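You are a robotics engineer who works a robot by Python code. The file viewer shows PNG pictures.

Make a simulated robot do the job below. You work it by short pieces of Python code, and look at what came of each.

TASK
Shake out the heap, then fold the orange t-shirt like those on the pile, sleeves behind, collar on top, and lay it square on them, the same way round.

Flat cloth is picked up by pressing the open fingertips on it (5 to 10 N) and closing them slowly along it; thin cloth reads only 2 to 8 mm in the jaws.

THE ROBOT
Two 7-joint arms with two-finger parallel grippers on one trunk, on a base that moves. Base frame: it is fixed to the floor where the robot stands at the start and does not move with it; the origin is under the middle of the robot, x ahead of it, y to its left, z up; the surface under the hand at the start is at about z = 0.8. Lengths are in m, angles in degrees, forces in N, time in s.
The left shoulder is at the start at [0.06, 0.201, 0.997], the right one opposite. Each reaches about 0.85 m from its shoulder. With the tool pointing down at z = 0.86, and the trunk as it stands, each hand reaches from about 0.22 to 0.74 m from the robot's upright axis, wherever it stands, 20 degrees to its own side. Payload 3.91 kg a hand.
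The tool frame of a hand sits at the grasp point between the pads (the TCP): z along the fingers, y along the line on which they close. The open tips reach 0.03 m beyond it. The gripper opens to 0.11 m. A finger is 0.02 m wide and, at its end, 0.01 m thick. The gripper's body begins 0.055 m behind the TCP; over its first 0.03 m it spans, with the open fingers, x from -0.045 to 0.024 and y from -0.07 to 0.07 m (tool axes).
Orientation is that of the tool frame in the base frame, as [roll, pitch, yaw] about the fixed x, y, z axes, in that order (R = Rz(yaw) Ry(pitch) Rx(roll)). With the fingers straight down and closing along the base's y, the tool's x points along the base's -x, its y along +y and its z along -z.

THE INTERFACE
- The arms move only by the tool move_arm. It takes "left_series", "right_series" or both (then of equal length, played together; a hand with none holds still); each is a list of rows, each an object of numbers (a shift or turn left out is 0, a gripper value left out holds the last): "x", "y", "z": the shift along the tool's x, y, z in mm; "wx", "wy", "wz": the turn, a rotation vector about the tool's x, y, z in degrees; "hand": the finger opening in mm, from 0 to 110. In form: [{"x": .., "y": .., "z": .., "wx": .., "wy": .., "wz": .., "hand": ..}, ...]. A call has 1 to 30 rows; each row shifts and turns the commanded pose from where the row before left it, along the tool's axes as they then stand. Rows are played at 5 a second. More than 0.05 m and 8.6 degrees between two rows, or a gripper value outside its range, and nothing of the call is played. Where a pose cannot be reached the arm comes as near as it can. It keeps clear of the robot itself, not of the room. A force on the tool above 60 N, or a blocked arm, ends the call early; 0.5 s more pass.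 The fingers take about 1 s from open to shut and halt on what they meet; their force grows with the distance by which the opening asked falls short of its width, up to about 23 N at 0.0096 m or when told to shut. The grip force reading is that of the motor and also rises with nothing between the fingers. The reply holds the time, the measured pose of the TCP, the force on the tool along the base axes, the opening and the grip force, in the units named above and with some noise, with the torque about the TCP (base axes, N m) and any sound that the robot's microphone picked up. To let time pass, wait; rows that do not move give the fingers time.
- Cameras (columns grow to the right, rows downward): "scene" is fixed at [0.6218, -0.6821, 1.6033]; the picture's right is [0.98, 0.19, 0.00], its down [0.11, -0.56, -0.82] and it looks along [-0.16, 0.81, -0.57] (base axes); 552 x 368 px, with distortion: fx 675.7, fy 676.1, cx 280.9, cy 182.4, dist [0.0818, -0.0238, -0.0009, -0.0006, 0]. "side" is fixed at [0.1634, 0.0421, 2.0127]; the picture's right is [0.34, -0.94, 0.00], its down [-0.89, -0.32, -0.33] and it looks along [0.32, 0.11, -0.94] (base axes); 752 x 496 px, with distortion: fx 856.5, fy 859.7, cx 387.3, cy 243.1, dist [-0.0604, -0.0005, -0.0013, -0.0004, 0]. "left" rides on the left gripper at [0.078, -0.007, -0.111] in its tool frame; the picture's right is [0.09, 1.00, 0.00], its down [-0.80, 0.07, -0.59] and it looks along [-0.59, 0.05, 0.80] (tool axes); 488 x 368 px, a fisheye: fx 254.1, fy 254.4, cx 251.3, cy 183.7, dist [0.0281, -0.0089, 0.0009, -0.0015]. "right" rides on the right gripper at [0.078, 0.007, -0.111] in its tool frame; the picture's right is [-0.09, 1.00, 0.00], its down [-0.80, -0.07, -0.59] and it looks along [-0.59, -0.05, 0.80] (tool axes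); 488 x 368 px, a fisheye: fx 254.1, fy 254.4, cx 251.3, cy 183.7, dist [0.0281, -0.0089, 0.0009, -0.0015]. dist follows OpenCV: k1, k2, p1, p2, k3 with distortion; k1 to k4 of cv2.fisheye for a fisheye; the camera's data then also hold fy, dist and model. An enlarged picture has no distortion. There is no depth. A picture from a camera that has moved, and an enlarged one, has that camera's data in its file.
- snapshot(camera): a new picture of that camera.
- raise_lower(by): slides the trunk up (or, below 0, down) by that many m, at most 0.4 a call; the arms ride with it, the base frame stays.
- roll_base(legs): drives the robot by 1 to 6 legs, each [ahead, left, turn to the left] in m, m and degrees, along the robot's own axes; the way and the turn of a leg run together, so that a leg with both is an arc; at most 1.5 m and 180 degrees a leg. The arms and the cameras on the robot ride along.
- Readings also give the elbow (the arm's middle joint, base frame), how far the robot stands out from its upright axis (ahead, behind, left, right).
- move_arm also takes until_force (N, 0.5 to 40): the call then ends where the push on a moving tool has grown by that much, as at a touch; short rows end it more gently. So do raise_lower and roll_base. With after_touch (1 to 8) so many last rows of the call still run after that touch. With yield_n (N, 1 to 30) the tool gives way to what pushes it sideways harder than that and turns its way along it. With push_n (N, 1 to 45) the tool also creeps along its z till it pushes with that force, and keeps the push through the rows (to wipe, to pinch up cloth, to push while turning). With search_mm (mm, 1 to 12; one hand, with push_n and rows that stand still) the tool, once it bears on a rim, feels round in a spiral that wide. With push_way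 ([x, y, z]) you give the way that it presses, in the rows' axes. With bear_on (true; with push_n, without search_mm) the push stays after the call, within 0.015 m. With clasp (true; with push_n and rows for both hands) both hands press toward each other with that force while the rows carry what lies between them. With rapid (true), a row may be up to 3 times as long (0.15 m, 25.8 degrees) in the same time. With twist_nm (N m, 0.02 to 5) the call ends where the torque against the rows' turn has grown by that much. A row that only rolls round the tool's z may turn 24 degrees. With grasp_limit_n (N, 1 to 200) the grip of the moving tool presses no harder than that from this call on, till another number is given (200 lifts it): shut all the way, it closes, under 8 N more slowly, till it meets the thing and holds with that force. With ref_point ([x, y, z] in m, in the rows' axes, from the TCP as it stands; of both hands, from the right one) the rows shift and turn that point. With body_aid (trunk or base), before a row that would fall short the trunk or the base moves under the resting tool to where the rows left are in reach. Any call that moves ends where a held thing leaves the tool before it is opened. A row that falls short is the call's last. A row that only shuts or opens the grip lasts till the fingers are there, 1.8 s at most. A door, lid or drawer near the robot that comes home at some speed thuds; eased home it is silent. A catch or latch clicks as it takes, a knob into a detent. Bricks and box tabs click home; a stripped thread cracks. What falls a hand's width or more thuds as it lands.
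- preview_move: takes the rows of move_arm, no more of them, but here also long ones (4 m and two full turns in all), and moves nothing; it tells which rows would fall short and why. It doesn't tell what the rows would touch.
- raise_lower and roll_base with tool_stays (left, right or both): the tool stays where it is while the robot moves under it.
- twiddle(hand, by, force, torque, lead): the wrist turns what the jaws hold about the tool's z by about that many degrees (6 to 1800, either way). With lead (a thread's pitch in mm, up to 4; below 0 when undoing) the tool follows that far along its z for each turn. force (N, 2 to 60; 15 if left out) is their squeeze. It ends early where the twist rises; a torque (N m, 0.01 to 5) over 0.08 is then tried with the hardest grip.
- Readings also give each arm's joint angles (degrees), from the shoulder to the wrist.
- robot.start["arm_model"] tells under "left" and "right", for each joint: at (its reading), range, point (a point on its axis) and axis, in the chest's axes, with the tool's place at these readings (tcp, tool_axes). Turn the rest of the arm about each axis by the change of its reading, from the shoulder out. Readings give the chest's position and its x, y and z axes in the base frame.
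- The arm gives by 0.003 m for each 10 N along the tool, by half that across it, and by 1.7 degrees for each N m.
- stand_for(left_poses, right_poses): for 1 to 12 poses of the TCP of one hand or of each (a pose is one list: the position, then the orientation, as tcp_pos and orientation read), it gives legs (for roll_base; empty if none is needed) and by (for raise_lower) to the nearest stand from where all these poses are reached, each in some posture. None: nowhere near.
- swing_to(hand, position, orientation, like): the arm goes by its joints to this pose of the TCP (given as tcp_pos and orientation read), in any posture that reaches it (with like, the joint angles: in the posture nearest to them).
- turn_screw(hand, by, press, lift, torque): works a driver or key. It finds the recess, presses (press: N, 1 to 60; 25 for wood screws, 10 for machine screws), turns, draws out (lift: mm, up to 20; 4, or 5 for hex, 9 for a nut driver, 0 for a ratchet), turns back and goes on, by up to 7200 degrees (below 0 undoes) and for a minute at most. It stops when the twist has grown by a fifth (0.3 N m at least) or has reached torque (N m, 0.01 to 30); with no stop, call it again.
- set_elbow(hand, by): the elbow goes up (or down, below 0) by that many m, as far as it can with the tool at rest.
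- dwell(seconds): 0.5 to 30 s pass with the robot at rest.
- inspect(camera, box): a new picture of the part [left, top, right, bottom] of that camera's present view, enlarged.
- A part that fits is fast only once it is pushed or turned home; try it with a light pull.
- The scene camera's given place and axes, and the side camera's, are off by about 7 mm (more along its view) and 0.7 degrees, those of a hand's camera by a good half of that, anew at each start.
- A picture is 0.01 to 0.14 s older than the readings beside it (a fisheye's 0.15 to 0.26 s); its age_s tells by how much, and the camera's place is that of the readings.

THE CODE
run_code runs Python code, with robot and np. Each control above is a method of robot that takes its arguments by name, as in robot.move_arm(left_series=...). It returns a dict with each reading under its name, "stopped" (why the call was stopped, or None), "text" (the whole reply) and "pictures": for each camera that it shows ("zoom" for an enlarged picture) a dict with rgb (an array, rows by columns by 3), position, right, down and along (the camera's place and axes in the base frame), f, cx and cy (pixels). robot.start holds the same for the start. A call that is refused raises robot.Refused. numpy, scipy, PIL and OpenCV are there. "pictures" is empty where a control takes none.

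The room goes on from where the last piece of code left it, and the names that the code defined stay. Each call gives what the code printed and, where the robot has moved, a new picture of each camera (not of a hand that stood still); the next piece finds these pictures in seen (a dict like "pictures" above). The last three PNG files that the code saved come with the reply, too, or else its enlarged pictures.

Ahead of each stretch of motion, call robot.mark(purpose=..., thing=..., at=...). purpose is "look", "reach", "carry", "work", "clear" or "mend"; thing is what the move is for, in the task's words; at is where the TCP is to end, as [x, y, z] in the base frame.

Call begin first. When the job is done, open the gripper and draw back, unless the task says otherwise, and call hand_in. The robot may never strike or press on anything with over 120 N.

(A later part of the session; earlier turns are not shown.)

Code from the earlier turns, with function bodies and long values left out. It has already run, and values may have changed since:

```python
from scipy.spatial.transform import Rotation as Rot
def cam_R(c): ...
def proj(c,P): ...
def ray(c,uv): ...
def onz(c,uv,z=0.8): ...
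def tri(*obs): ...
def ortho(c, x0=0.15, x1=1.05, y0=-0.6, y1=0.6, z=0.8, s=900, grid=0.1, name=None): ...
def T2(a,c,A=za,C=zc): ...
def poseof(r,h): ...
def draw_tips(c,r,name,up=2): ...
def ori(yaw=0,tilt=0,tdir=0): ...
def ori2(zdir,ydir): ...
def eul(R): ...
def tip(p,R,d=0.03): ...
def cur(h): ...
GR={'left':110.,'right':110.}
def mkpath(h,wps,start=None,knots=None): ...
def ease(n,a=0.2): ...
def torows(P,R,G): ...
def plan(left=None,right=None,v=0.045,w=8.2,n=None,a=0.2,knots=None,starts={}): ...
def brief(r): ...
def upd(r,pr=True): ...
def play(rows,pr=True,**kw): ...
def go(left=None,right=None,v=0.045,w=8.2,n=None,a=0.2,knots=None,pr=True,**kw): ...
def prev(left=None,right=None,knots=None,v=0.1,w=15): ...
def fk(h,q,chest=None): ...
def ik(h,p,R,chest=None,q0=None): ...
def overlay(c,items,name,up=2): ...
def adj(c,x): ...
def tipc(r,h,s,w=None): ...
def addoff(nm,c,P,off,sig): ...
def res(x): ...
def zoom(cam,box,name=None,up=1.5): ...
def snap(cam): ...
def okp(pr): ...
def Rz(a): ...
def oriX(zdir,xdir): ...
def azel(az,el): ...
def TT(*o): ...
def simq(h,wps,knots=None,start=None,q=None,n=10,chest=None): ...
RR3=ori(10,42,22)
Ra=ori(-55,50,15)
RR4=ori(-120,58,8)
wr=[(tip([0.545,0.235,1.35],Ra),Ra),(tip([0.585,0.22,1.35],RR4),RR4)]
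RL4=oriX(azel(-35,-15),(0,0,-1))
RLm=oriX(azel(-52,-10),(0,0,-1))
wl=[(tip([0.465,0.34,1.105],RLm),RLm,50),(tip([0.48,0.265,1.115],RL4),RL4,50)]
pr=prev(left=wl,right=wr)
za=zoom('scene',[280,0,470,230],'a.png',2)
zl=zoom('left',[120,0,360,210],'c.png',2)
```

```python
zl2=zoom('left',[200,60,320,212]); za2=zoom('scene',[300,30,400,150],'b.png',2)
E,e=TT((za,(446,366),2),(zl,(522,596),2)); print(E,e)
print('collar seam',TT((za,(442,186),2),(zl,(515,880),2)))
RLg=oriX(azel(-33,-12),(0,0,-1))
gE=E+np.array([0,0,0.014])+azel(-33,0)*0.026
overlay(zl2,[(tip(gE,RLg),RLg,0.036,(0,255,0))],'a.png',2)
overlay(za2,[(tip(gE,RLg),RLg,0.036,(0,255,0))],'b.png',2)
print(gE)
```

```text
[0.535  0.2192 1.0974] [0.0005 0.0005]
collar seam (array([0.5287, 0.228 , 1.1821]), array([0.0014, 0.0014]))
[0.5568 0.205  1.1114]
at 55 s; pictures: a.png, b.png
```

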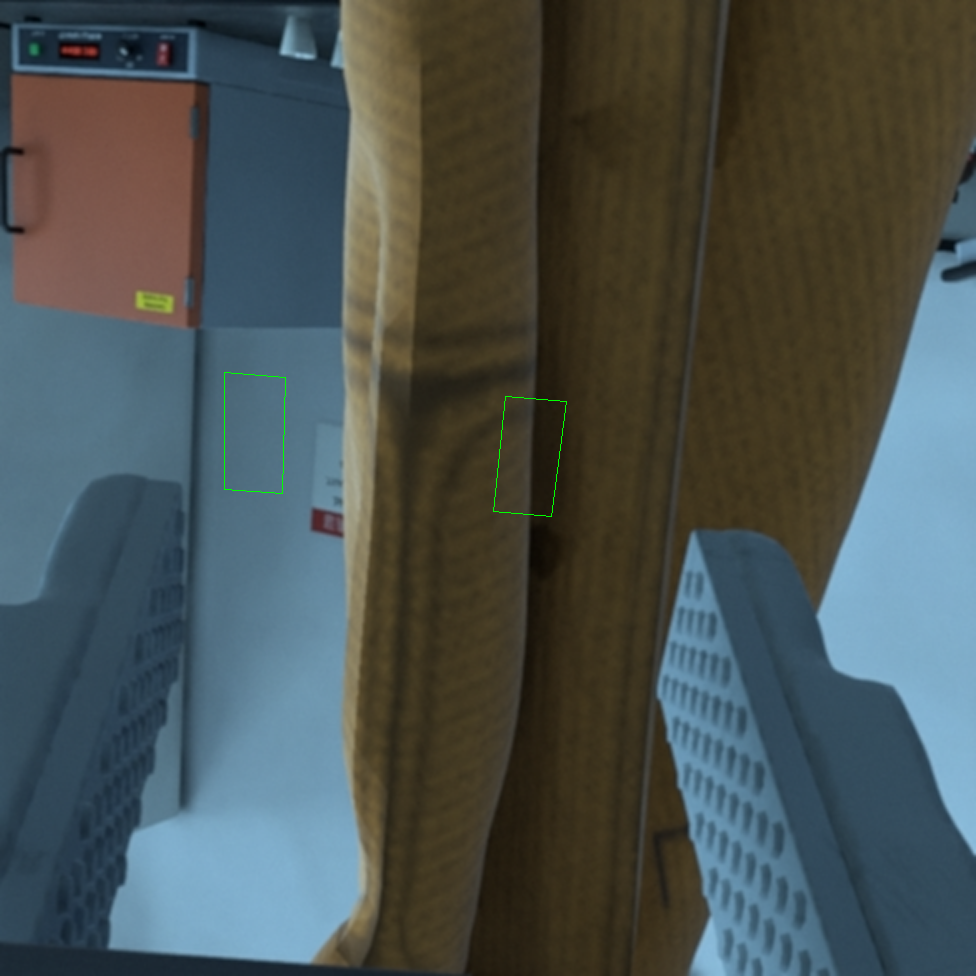

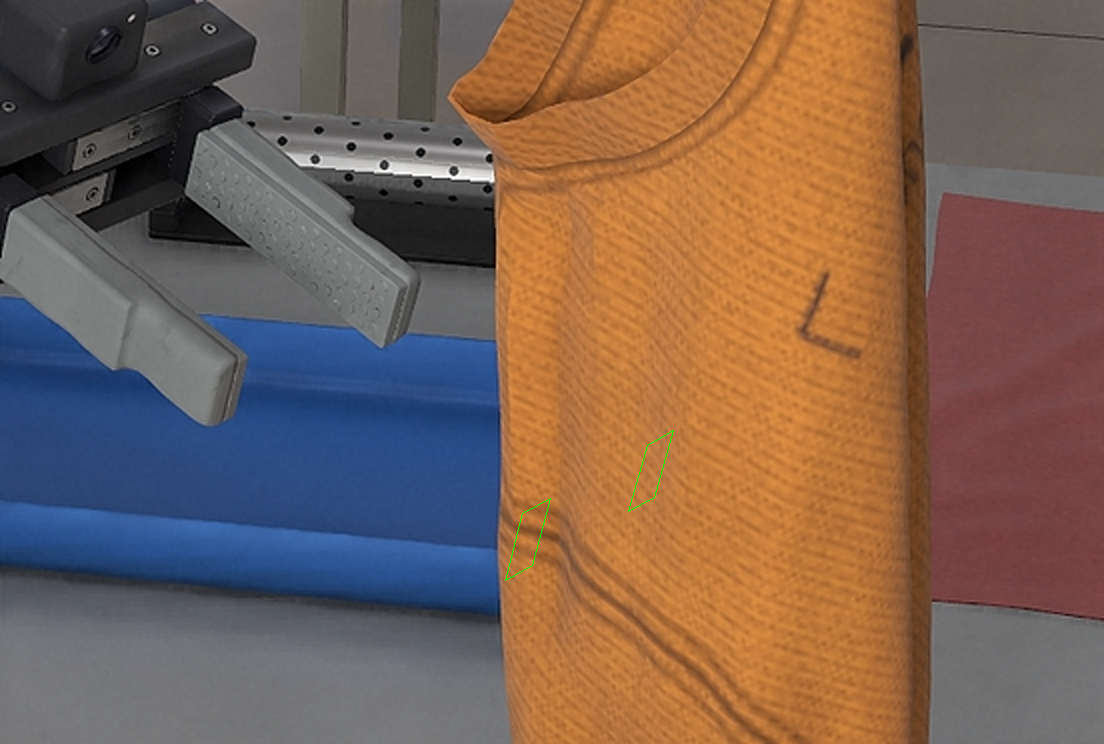

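```python
RLg=oriX(azel(-36,-16),(0,0,-1))
gE=E+np.array([0,0,0.012])+azel(-36,0)*0.026+RLg[:,1]*0.005
wl=[(tip(gE-RLg[:,2]*0.045,RLg),RLg,44),(tip(gE,RLg),RLg,44)]
qg=simq('left',wl,n=3)
pr=prev(left=wl)
if okp(pr):
    robot.mark(purpose='reach',thing='free shoulder of the hanging orange t-shirt',at=[float(x) for x in wl[-1][0]])
    r=go(left=wl,v=0.02)
    za=zoom('scene',[290,30,420,150],'a.png',2)
    zl=zoom('left',[180,60,330,212],'b.png',2)
```

```text
left [0.4835 0.2625 1.1292] [  88.  -19.  100.  120.  115.   25. -126.] 0.0
left [0.5099 0.2436 1.129 ] [  97.  -25.  107.  114.  114.   29. -120.] 0.0
left [0.5356 0.2249 1.1176] [ 104.  -33.  111.  110.  118.   32. -119.] 0.0
every row is in reach
t=57.2 stop=None
 left p=[0.5362, 0.2256, 1.1181] o=[-179.5, 74.0, 144.5] F=[-0.7, -0.1, -4.1] w=0.0437 gf=0.0 q=[106.5, -28.7, 116.7, 110.2, 118.8, 28.4, -122.7]
 right p=[0.5596, 0.215, 1.3664] o=[128.4, -31.3, 75.2] F=[0.6, -0.9, -1.9] w=0.0025 gf=22.8 q=[-56.5, 29.6, -25.6, 43.9, -26.4, 65.7, 149.5]
["left joints allow a turn about the tool's z of: [90.0, -310.0]"]
at 58 s; pictures: scene, left, side, a.png, b.png
```

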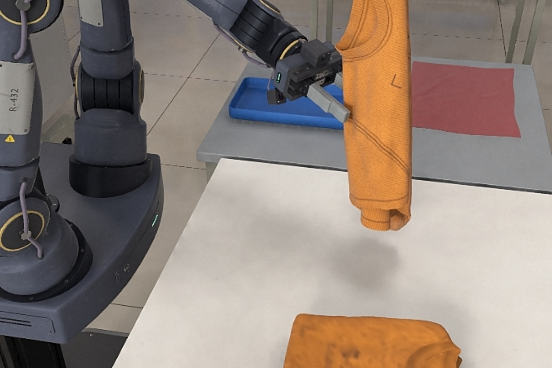

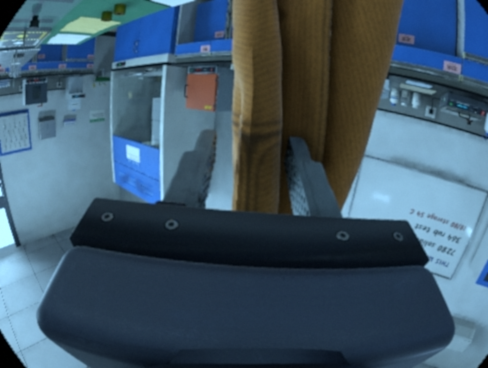

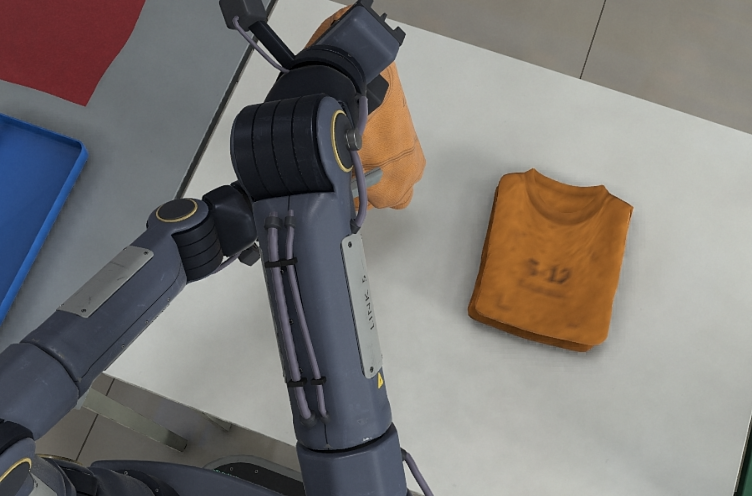

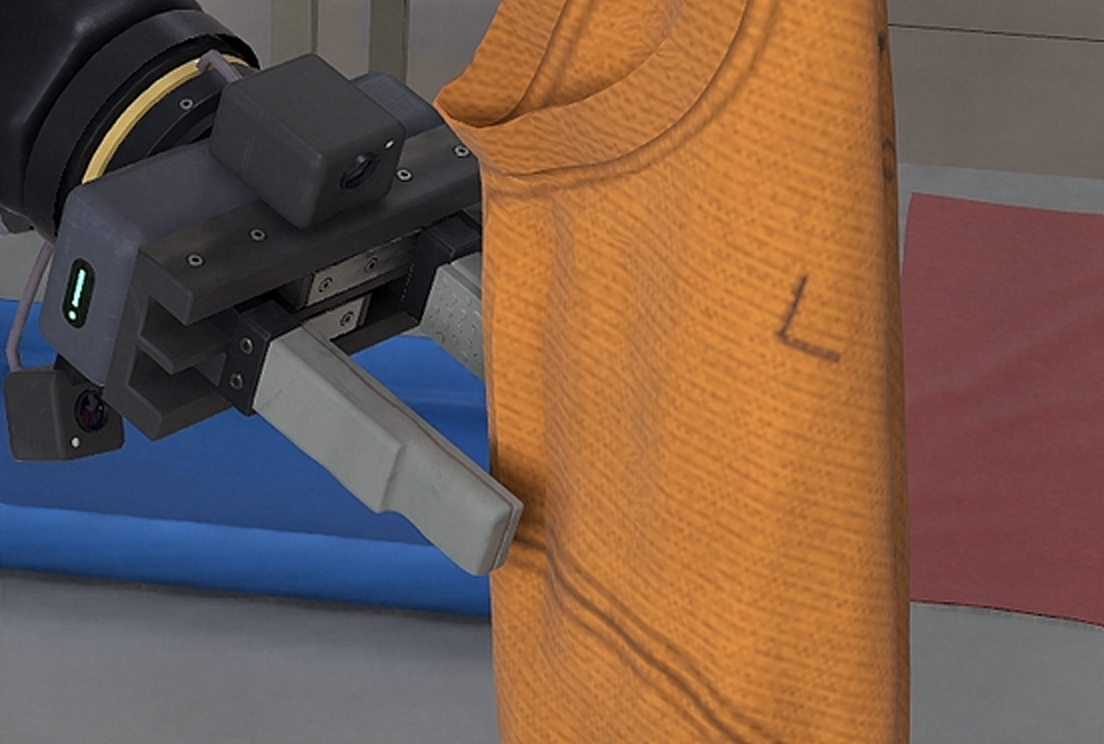

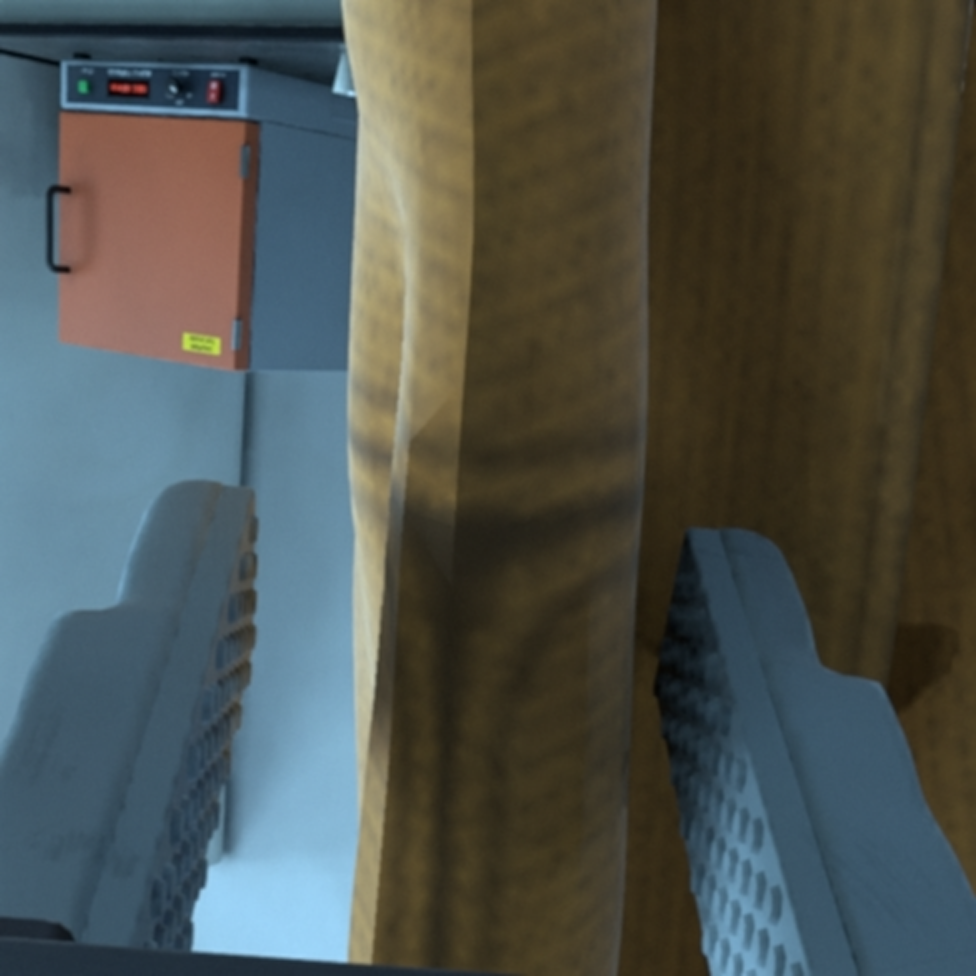

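```python
r=play({'left_series':[dict(hand=0)]})
zl=zoom('left',[180,60,330,212],'b.png',2)
RL5=ori(-90,50,-10); RR5=ori(-128,50,8)
RLm=oriX(azel(-38,-30),(0,0.75,-1))
wl=[(tip([0.535,0.32,1.17],RLm),RLm),(tip([0.58,0.405,1.31],RL5),RL5)]
wr=[(tip([0.59,0.19,1.335],RR4),ori(-124,54,8)),(tip([0.58,0.155,1.31],RR5),RR5)]
kn=[0,.5,1]
simq('left',wl,kn,n=8); simq('right',wr,kn,n=3)
pr=prev(left=wl,right=wr,knots=kn)
```

```text
t=59.1 stop=None
 left p=[0.5358, 0.2254, 1.1181] o=[-179.1, 73.9, 144.8] F=[-0.3, -0.1, -4.2] w=0.0027 gf=23.2 q=[106.5, -28.7, 116.7, 110.2, 118.6, 28.3, -122.5]
 right p=[0.5595, 0.215, 1.3664] o=[128.4, -31.3, 75.2] F=[0.6, -0.9, -1.9] w=0.0025 gf=23.3 q=[-56.5, 29.6, -25.6, 43.9, -26.4, 65.7, 149.5]
["left joints allow a turn about the tool's z of: [90.0, -310.0]"]
left [0.525  0.2568 1.1282] [ 104.  -23.  112.  110.   99.   28. -115.] 0.0
left [0.5185 0.2859 1.1436] [  99.  -22.  102.  108.   81.   32. -107.] 0.0
left [0.5154 0.3124 1.163 ] [  95.  -23.   92.  103.   69.   40. -102.] 0.0
left [0.5145 0.336  1.185 ] [  94.  -24.   87.   98.   60.   47. -101.] 0.0
left [0.5177 0.3572 1.2118] [  94.  -27.   82.   91.   53.   53. -100.] 0.0
left [0.5266 0.3767 1.2457] [  97.  -30.   81.   81.   47.   59. -101.] 0.0
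left [0.5401 0.3941 1.2853] [ 104.  -32.   82.   70.   42.   65. -102.] 0.0
left [0.5574 0.409  1.3293] [ 114.  -35.   85.   55.   40.   72. -105.] 0.0
right [0.5643 0.1966 1.3567] [-54.  29. -25.  44. -24.  67. 149.] 0.0
right [0.5639 0.1756 1.3444] [-52.  27. -25.  46. -22.  68. 150.] 0.0
right [0.5572 0.1518 1.3293] [-51.  24. -26.  51. -21.  68. 151.] 0.0
every row is in reach
at 60 s; pictures: scene, left, side, b.png
```

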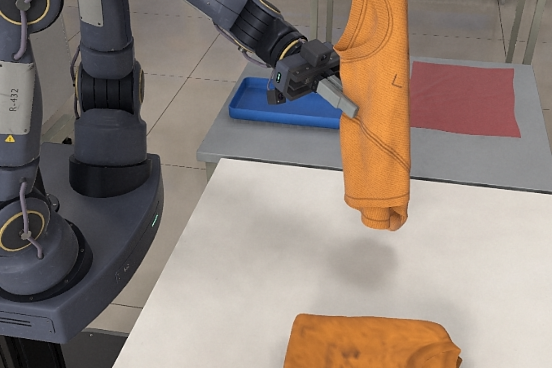

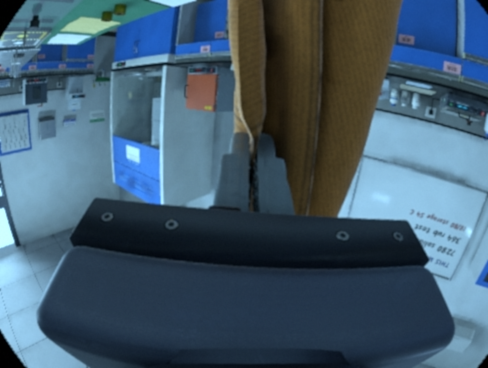

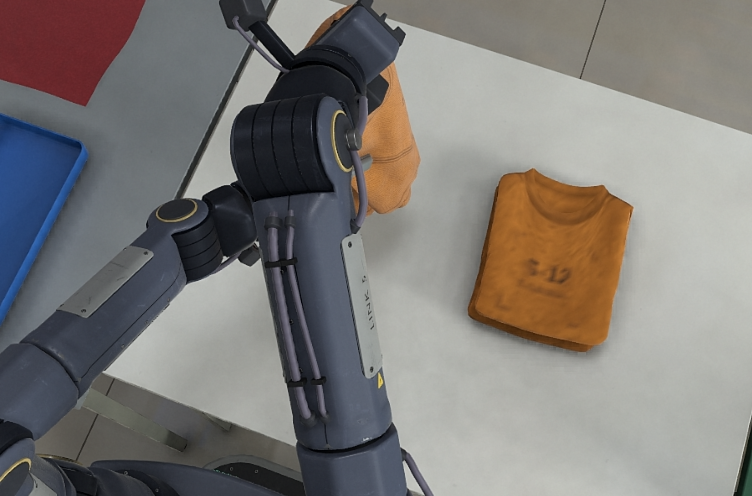

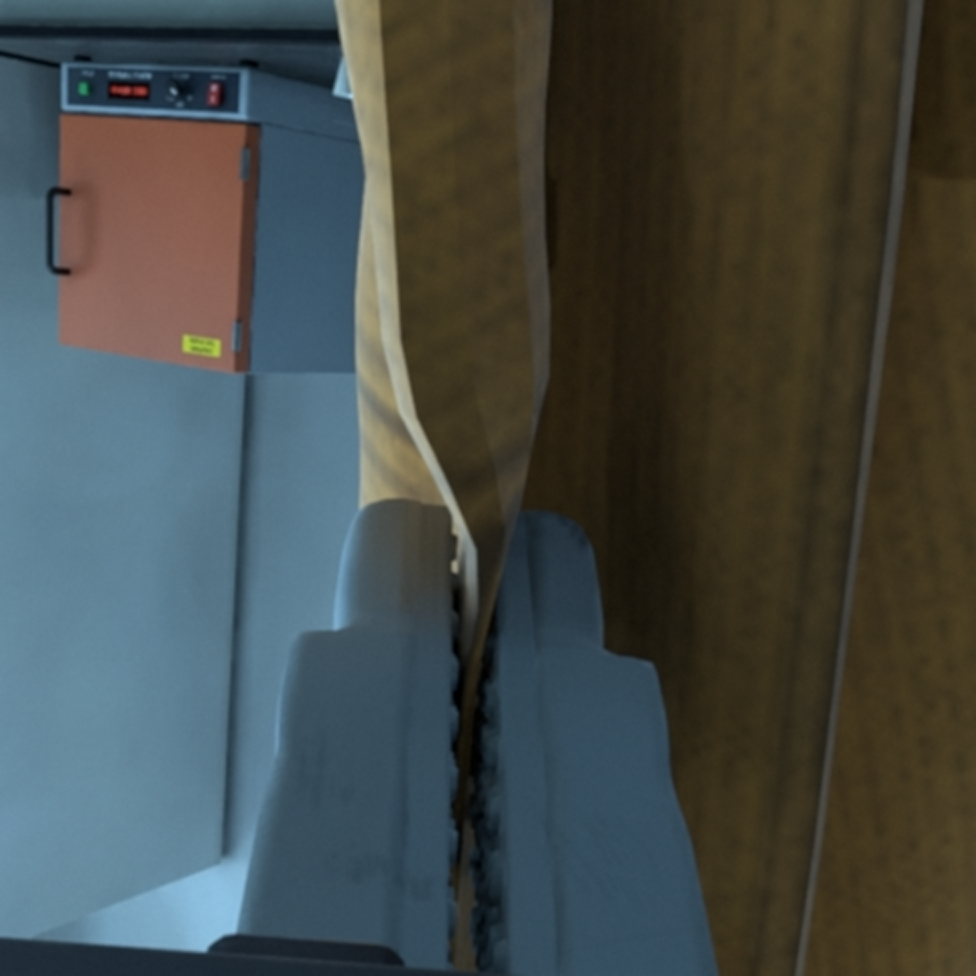

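```python
robot.mark(purpose='work',thing='orange t-shirt: spread it by both shoulders to shake it out',at=[float(x) for x in wl[-1][0]])
r=go(left=wl,right=wr,knots=kn,v=0.03,w=7)
r=upd(robot.dwell(seconds=1.0),False)
za=zoom('scene',[260,0,470,270],'a.png',2)
zb=zoom('side',[130,0,480,260],'b.png')
```

```text
t=63.4 stop=None
 left p=[0.5569, 0.4072, 1.3283] o=[130.6, 7.5, 86.5] F=[-0.1, -4.7, -2.6] w=0.0025 gf=23.4 q=[112.5, -29.8, 93.9, 55.2, 28.4, 68.7, -99.9]
 right p=[0.5568, 0.1542, 1.329] o=[140.5, -33.9, 64.7] F=[0.4, 3.5, -0.8] w=0.0025 gf=23.2 q=[-51.8, 23.2, -25.7, 51.8, -21.4, 67.3, 151.3]
["left joints allow a turn about the tool's z of: [80.0, -280.0]", "right joints allow a turn about the tool's z of: [20.0, -330.0]"]
at 65 s; pictures: scene, right, left, side, a.png, b.png
```

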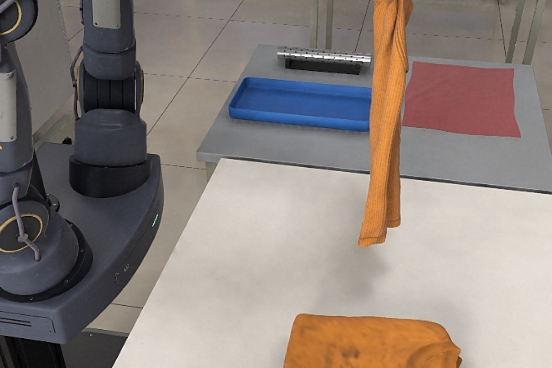

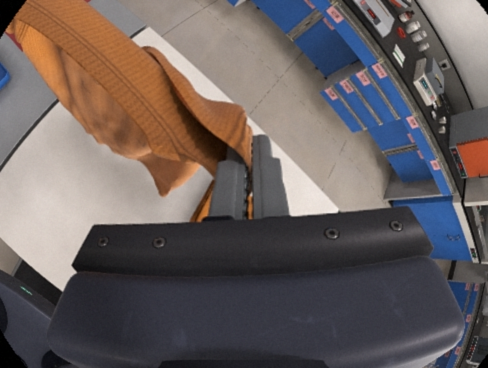

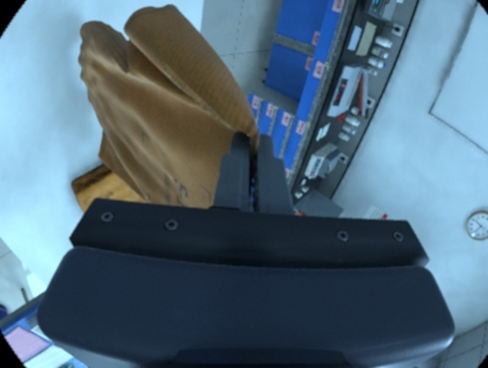

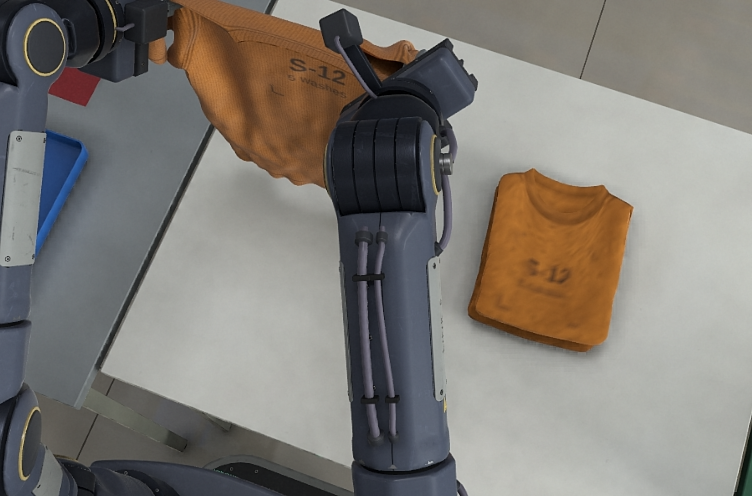

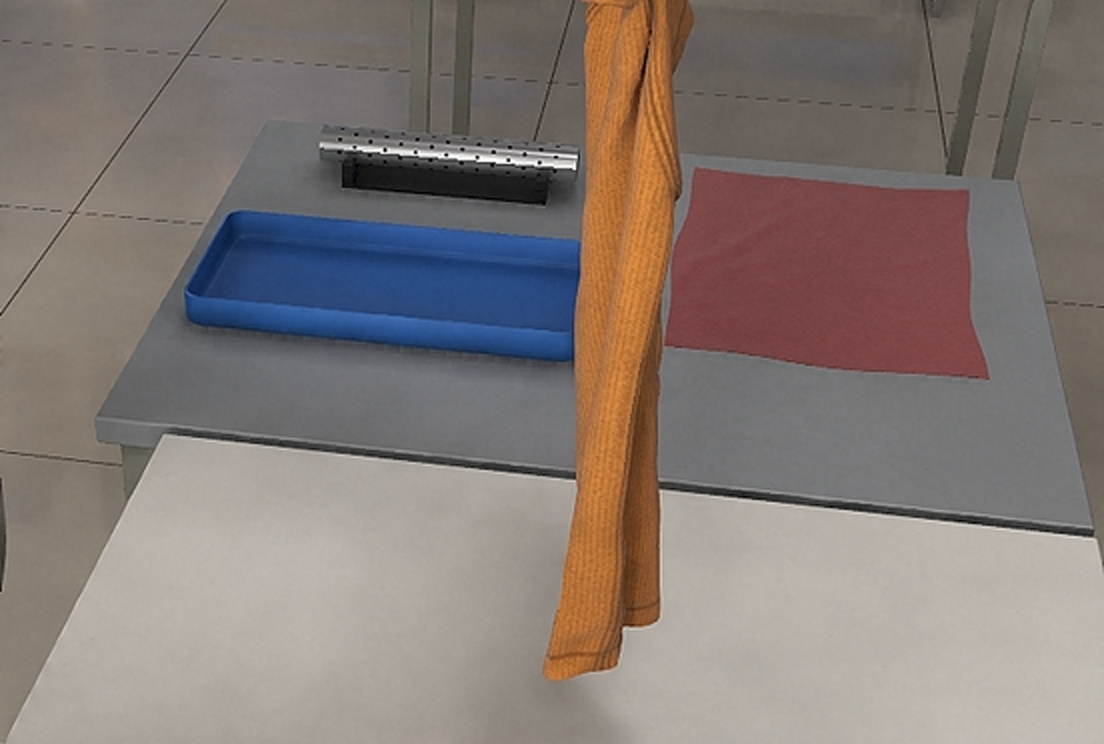

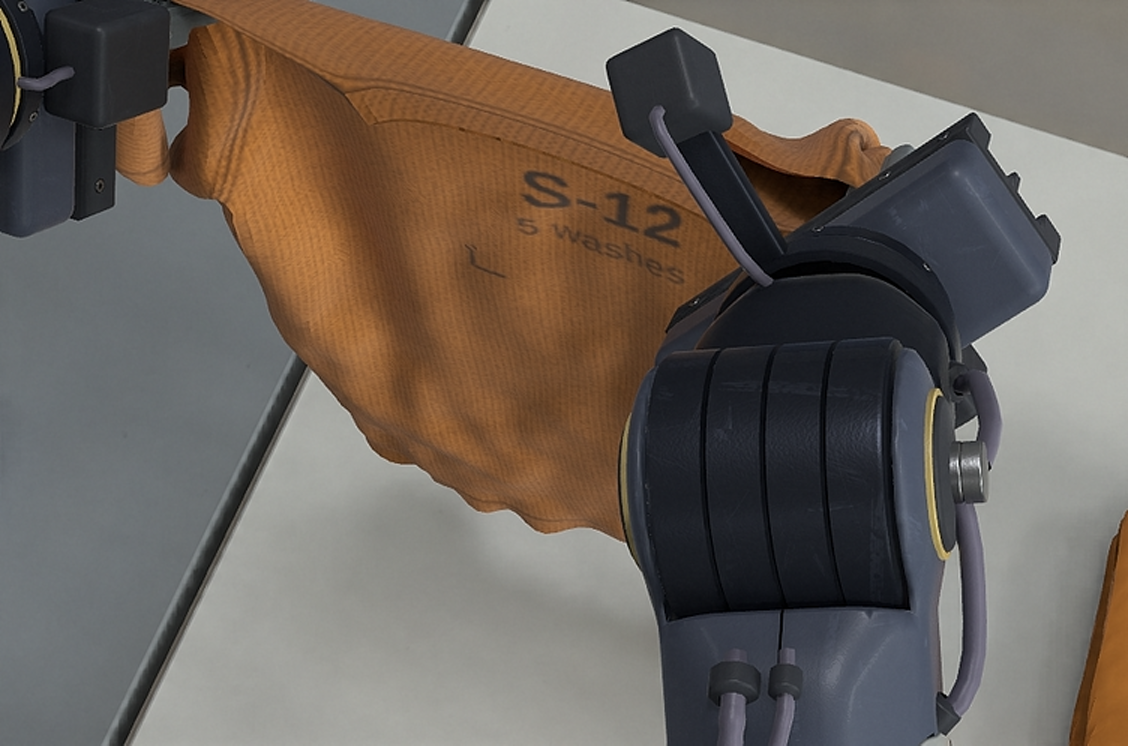

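```python
zr=zoom('right',[0,0,300,220],'a.png',2.2)
zl=zoom('left',[60,0,300,215],'b.png',2.2)
za=zoom('scene',[340,0,440,90],'c.png',2)
```

```text
at 65 s; pictures: a.png, b.png, c.png
```

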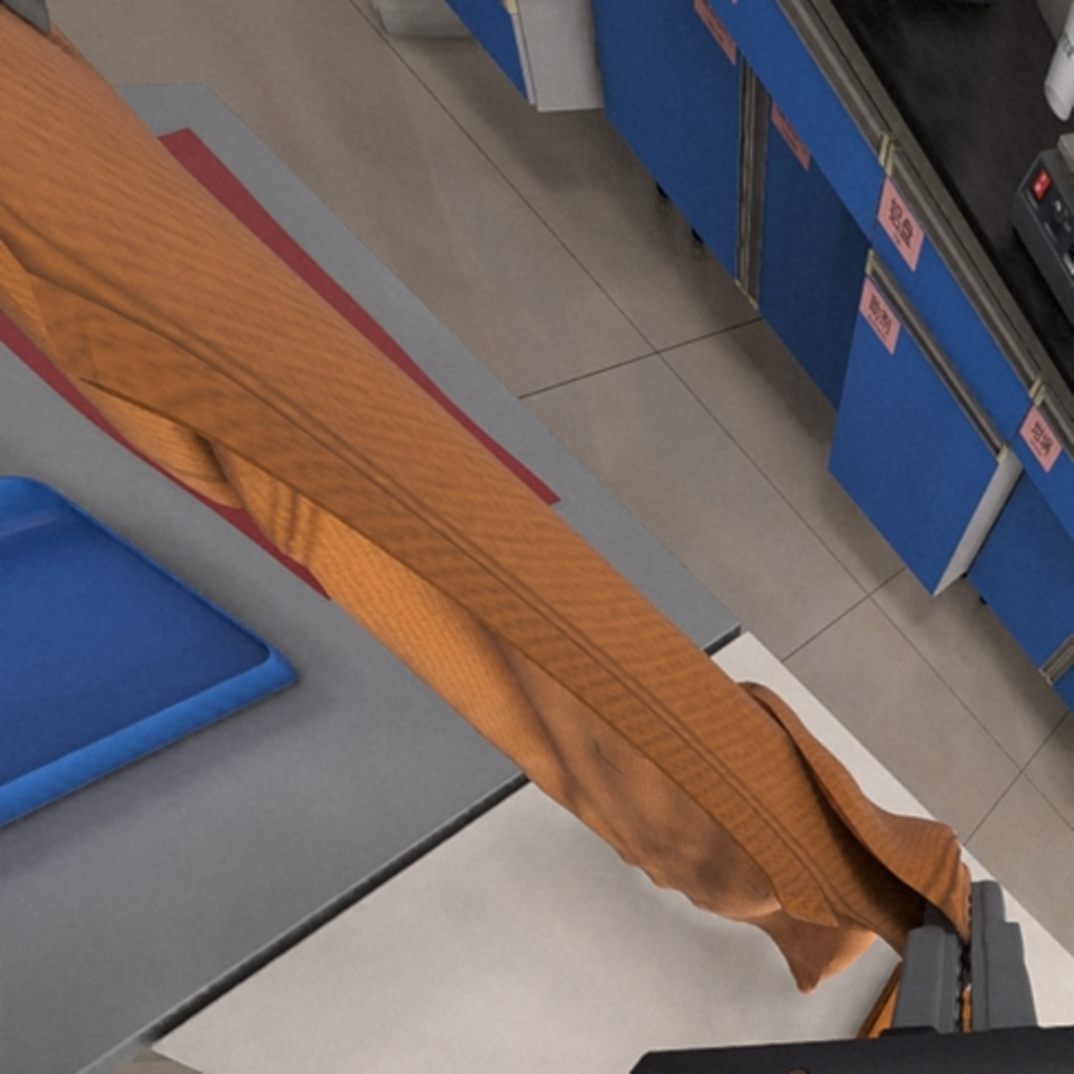

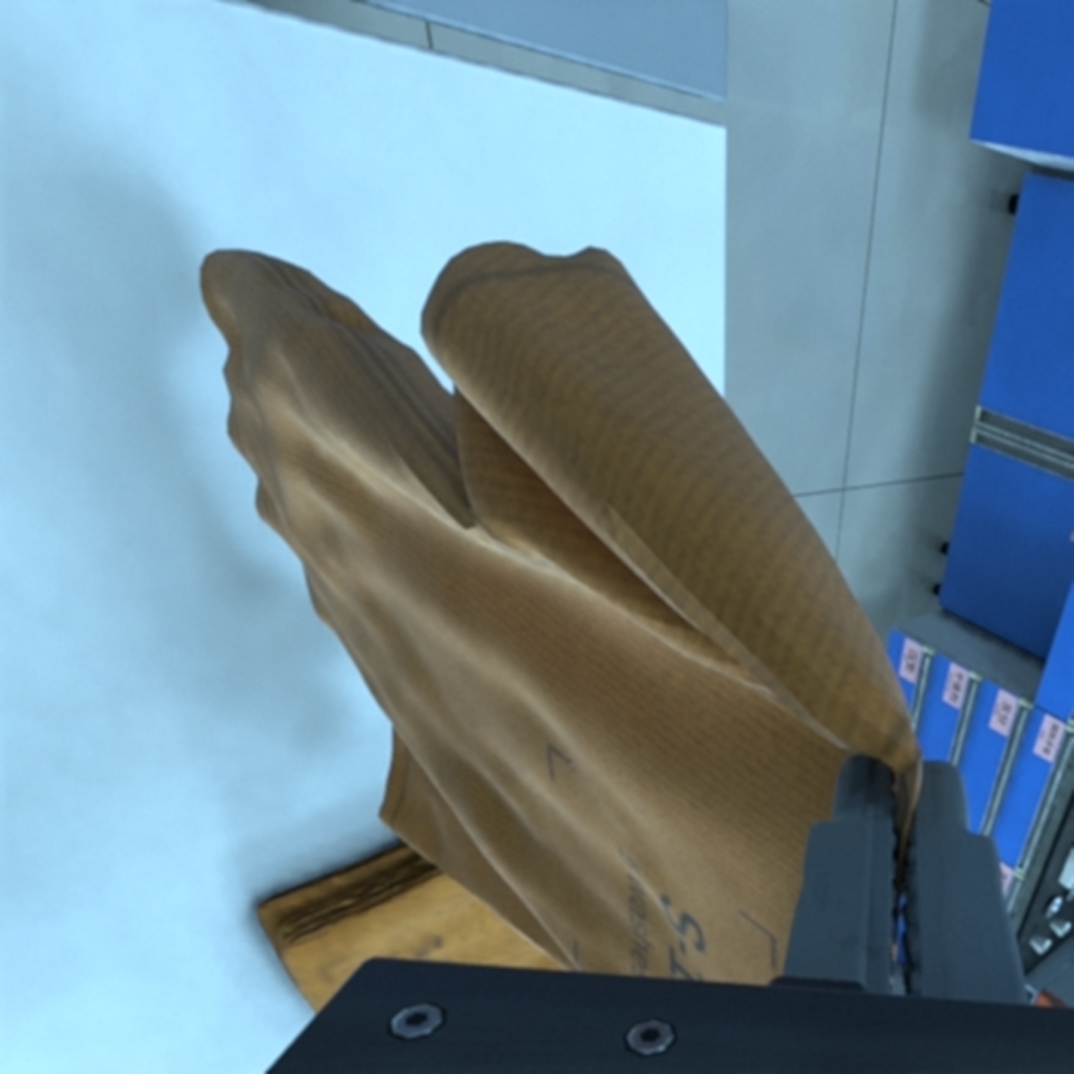

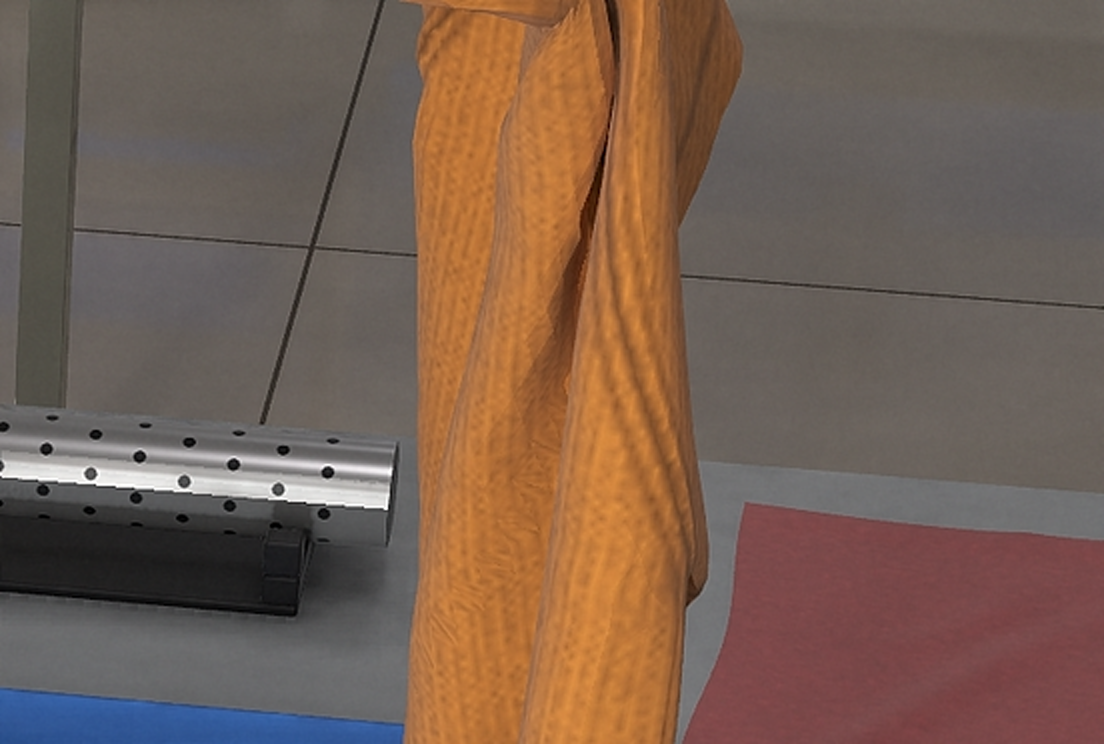

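```python
zs=zoom('scene',[340,190,420,260])
def seq_rows(h,poses,grip=None):
    p0,Rs=cur(h); P=[p0]+[np.array(p) for p,_ in poses]; R=Rot.from_matrix(np.array([Rs]+[x for _,x in poses]))
    return torows(np.array(P),R,[GR[h] if grip is None else grip]*len(P))
pL,RL=cur('left'); pR,RRc=cur('right')
offs=[(-0.02,0.07),(-0.02,0.07),(0.02,-0.03),(0.02,-0.03),(-0.02,0.07),(-0.02,0.07),(0.02,-0.03),(0.02,-0.03),(0,0),(0,0)]
rows={'left_series':seq_rows('left',[(pL+[dx,-0.005,dz],RL) for dx,dz in offs]),'right_series':seq_rows('right',[(pR+[dx,0.005,dz],RRc) for dx,dz in offs])}
pr=robot.preview_move(**rows); print(pr['text'])
if okp(pr):
    robot.mark(purpose='work',thing='orange t-shirt: shake it out by the shoulders',at=[float(x) for x in pL])
    r=play(rows,rapid=True)
    r=upd(robot.dwell(seconds=1.5))
    za=zoom('scene',[260,0,470,270],'a.png',2)
    zb=zoom('side',[130,0,480,260],'b.png')
    zl=zoom('left',[60,0,300,215],'c.png',2.2)
```

```text
every row is in reach
t=68.0 stop=None
 left p=[0.5567, 0.4041, 1.3288] o=[130.5, 7.7, 86.6] F=[-0.1, -3.5, -2.5] w=0.0025 gf=23.0 q=[112.0, -30.1, 93.6, 55.3, 28.5, 68.6, -99.4]
 right p=[0.5568, 0.1573, 1.3294] o=[140.4, -33.7, 64.6] F=[0.2, 1.5, -1.1] w=0.0025 gf=22.8 q=[-52.3, 23.7, -26.2, 51.4, -21.4, 67.6, 151.5]
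["left joints allow a turn about the tool's z of: [80.0, -280.0]", "right joints allow a turn about the tool's z of: [20.0, -330.0]"]
t=70.0 stop=None
 left p=[0.5563, 0.4042, 1.329] o=[130.5, 7.7, 86.7] F=[-0.2, -3.3, -2.4] w=0.0025 gf=22.8 q=[112.0, -30.0, 93.6, 55.3, 28.5, 68.6, -99.4]
 right p=[0.5564, 0.1574, 1.3296] o=[140.4, -33.7, 64.6] F=[0.4, 1.7, -1.2] w=0.0025 gf=23.0 q=[-52.4, 23.6, -26.2, 51.5, -21.4, 67.6, 151.5]
at 72 s; pictures: scene, right, left, side, a.png, b.png, c.png
```

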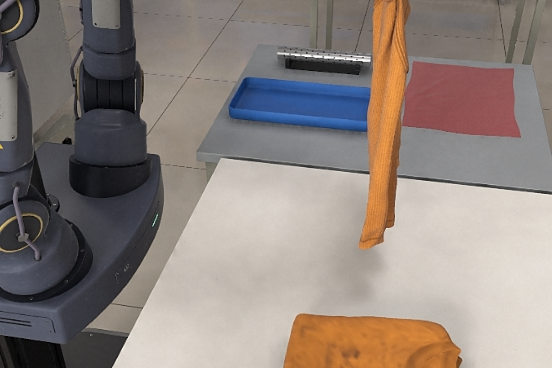

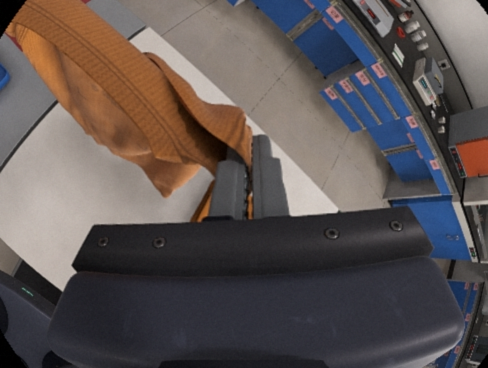

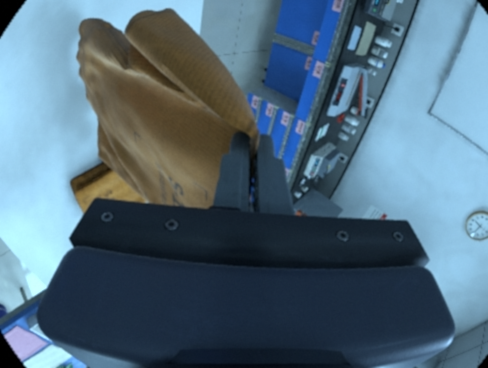

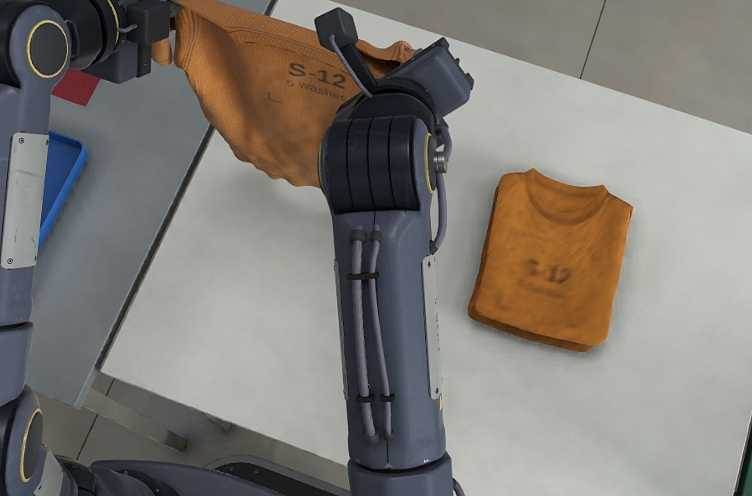

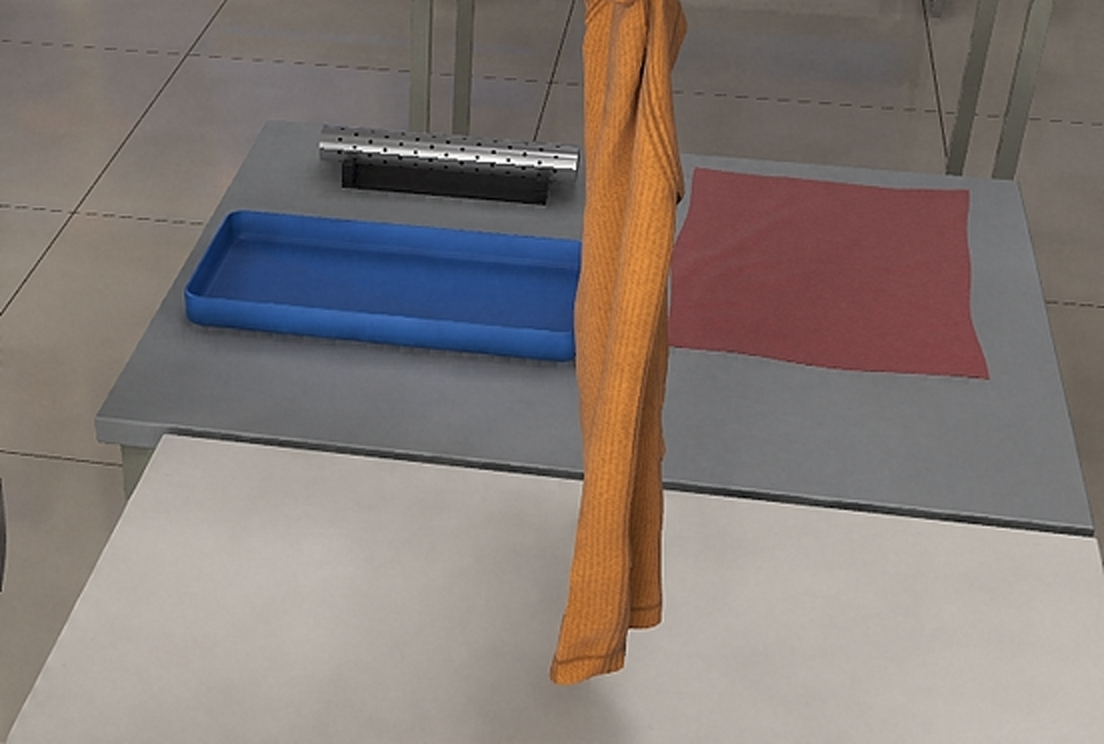

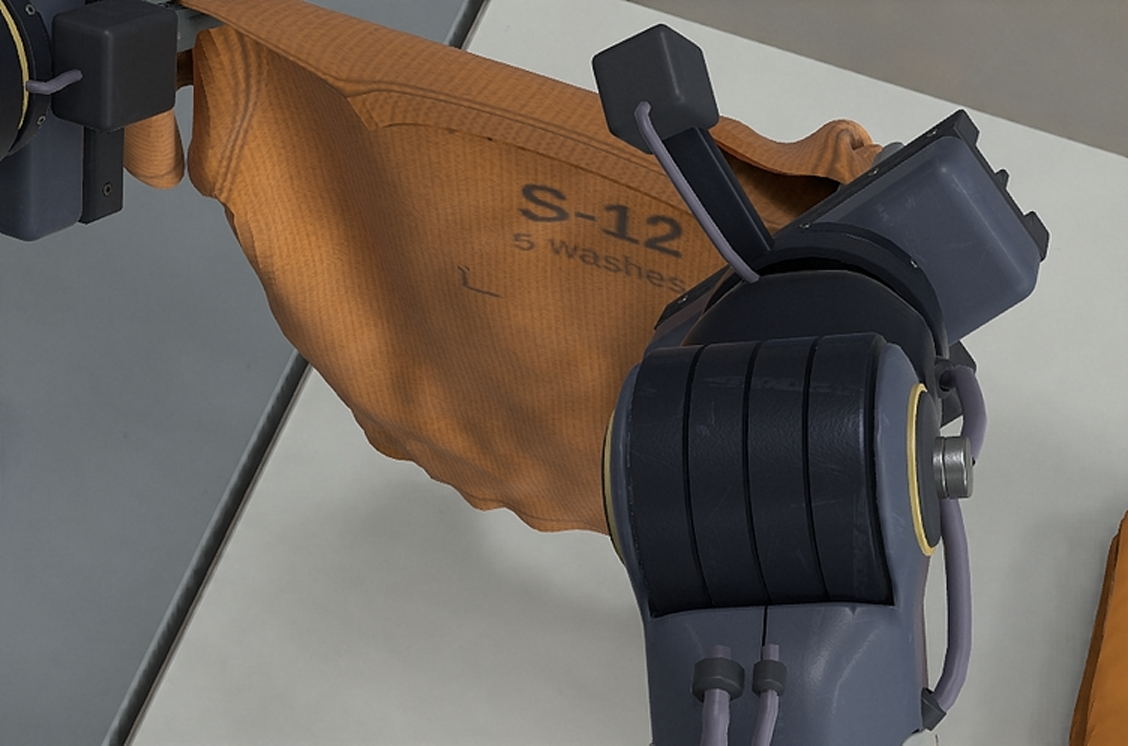

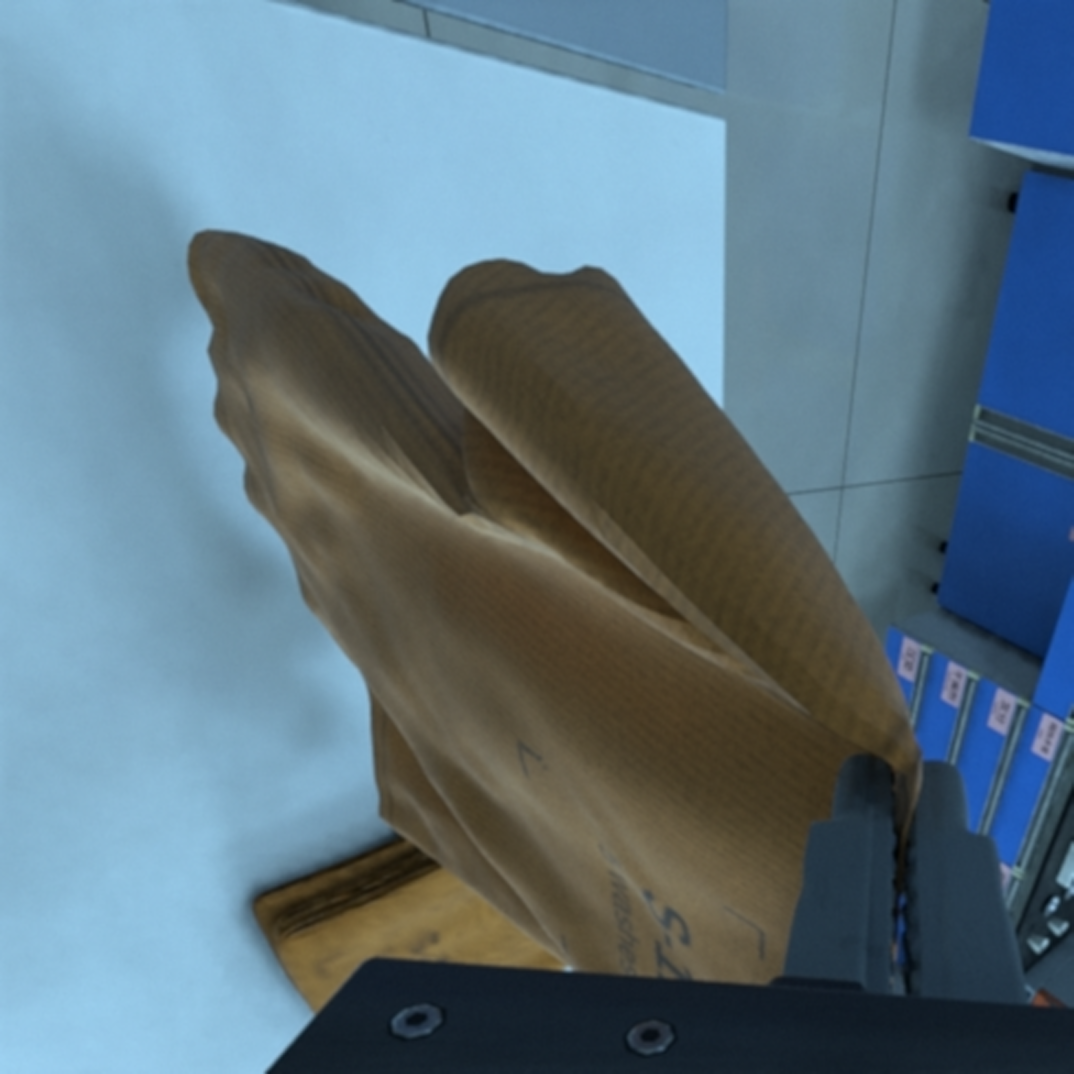

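```python
print('R hem corner',TT((za,(553,682),2),(zl,(382,815),2.2)))
print('hem wave1',TT((zb,(380,452),1.5),(zl,(210,350),2.2)))
print('hem wave2',TT((zb,(480,510),1.5),(zl,(213,415),2.2)))
print('hem wave3',TT((zb,(535,530),1.5),(zl,(246,488),2.2)))
print('L hem corner',TT((zb,(300,358),1.5),(zl,(192,245),2.2)))
print('sleeve',TT((zb,(160,187),1.5),(zl,(432,335),2.2)))
print('collar pt',TT((zb,(370,128),1.5),(zoom('right',[0,0,300,220],'a.png',2.2),(82,382),2.2)))
print('S',TT((zb,(540,203),1.5),(zl,(665,918),2.2)))
```

```text
R hem corner (array([0.5817, 0.1457, 0.903 ]), array([0.002, 0.002]))
hem wave1 (array([0.5753, 0.404 , 0.9377]), array([0.001, 0.001]))
hem wave2 (array([0.5837, 0.365 , 0.8754]), array([0.0017, 0.0017]))
hem wave3 (array([0.5837, 0.3341, 0.8767]), array([0.0005, 0.0005]))
L hem corner (array([0.5771, 0.441 , 0.9927]), array([0.0076, 0.0076]))
sleeve (array([0.564 , 0.4539, 1.1679]), array([0.0011, 0.0011]))
collar pt (array([0.5247, 0.3163, 1.3417]), array([0.0024, 0.0024]))
S (array([0.5808, 0.2937, 1.217 ]), array([0.0002, 0.0002]))
at 72 s; pictures: a.png
```

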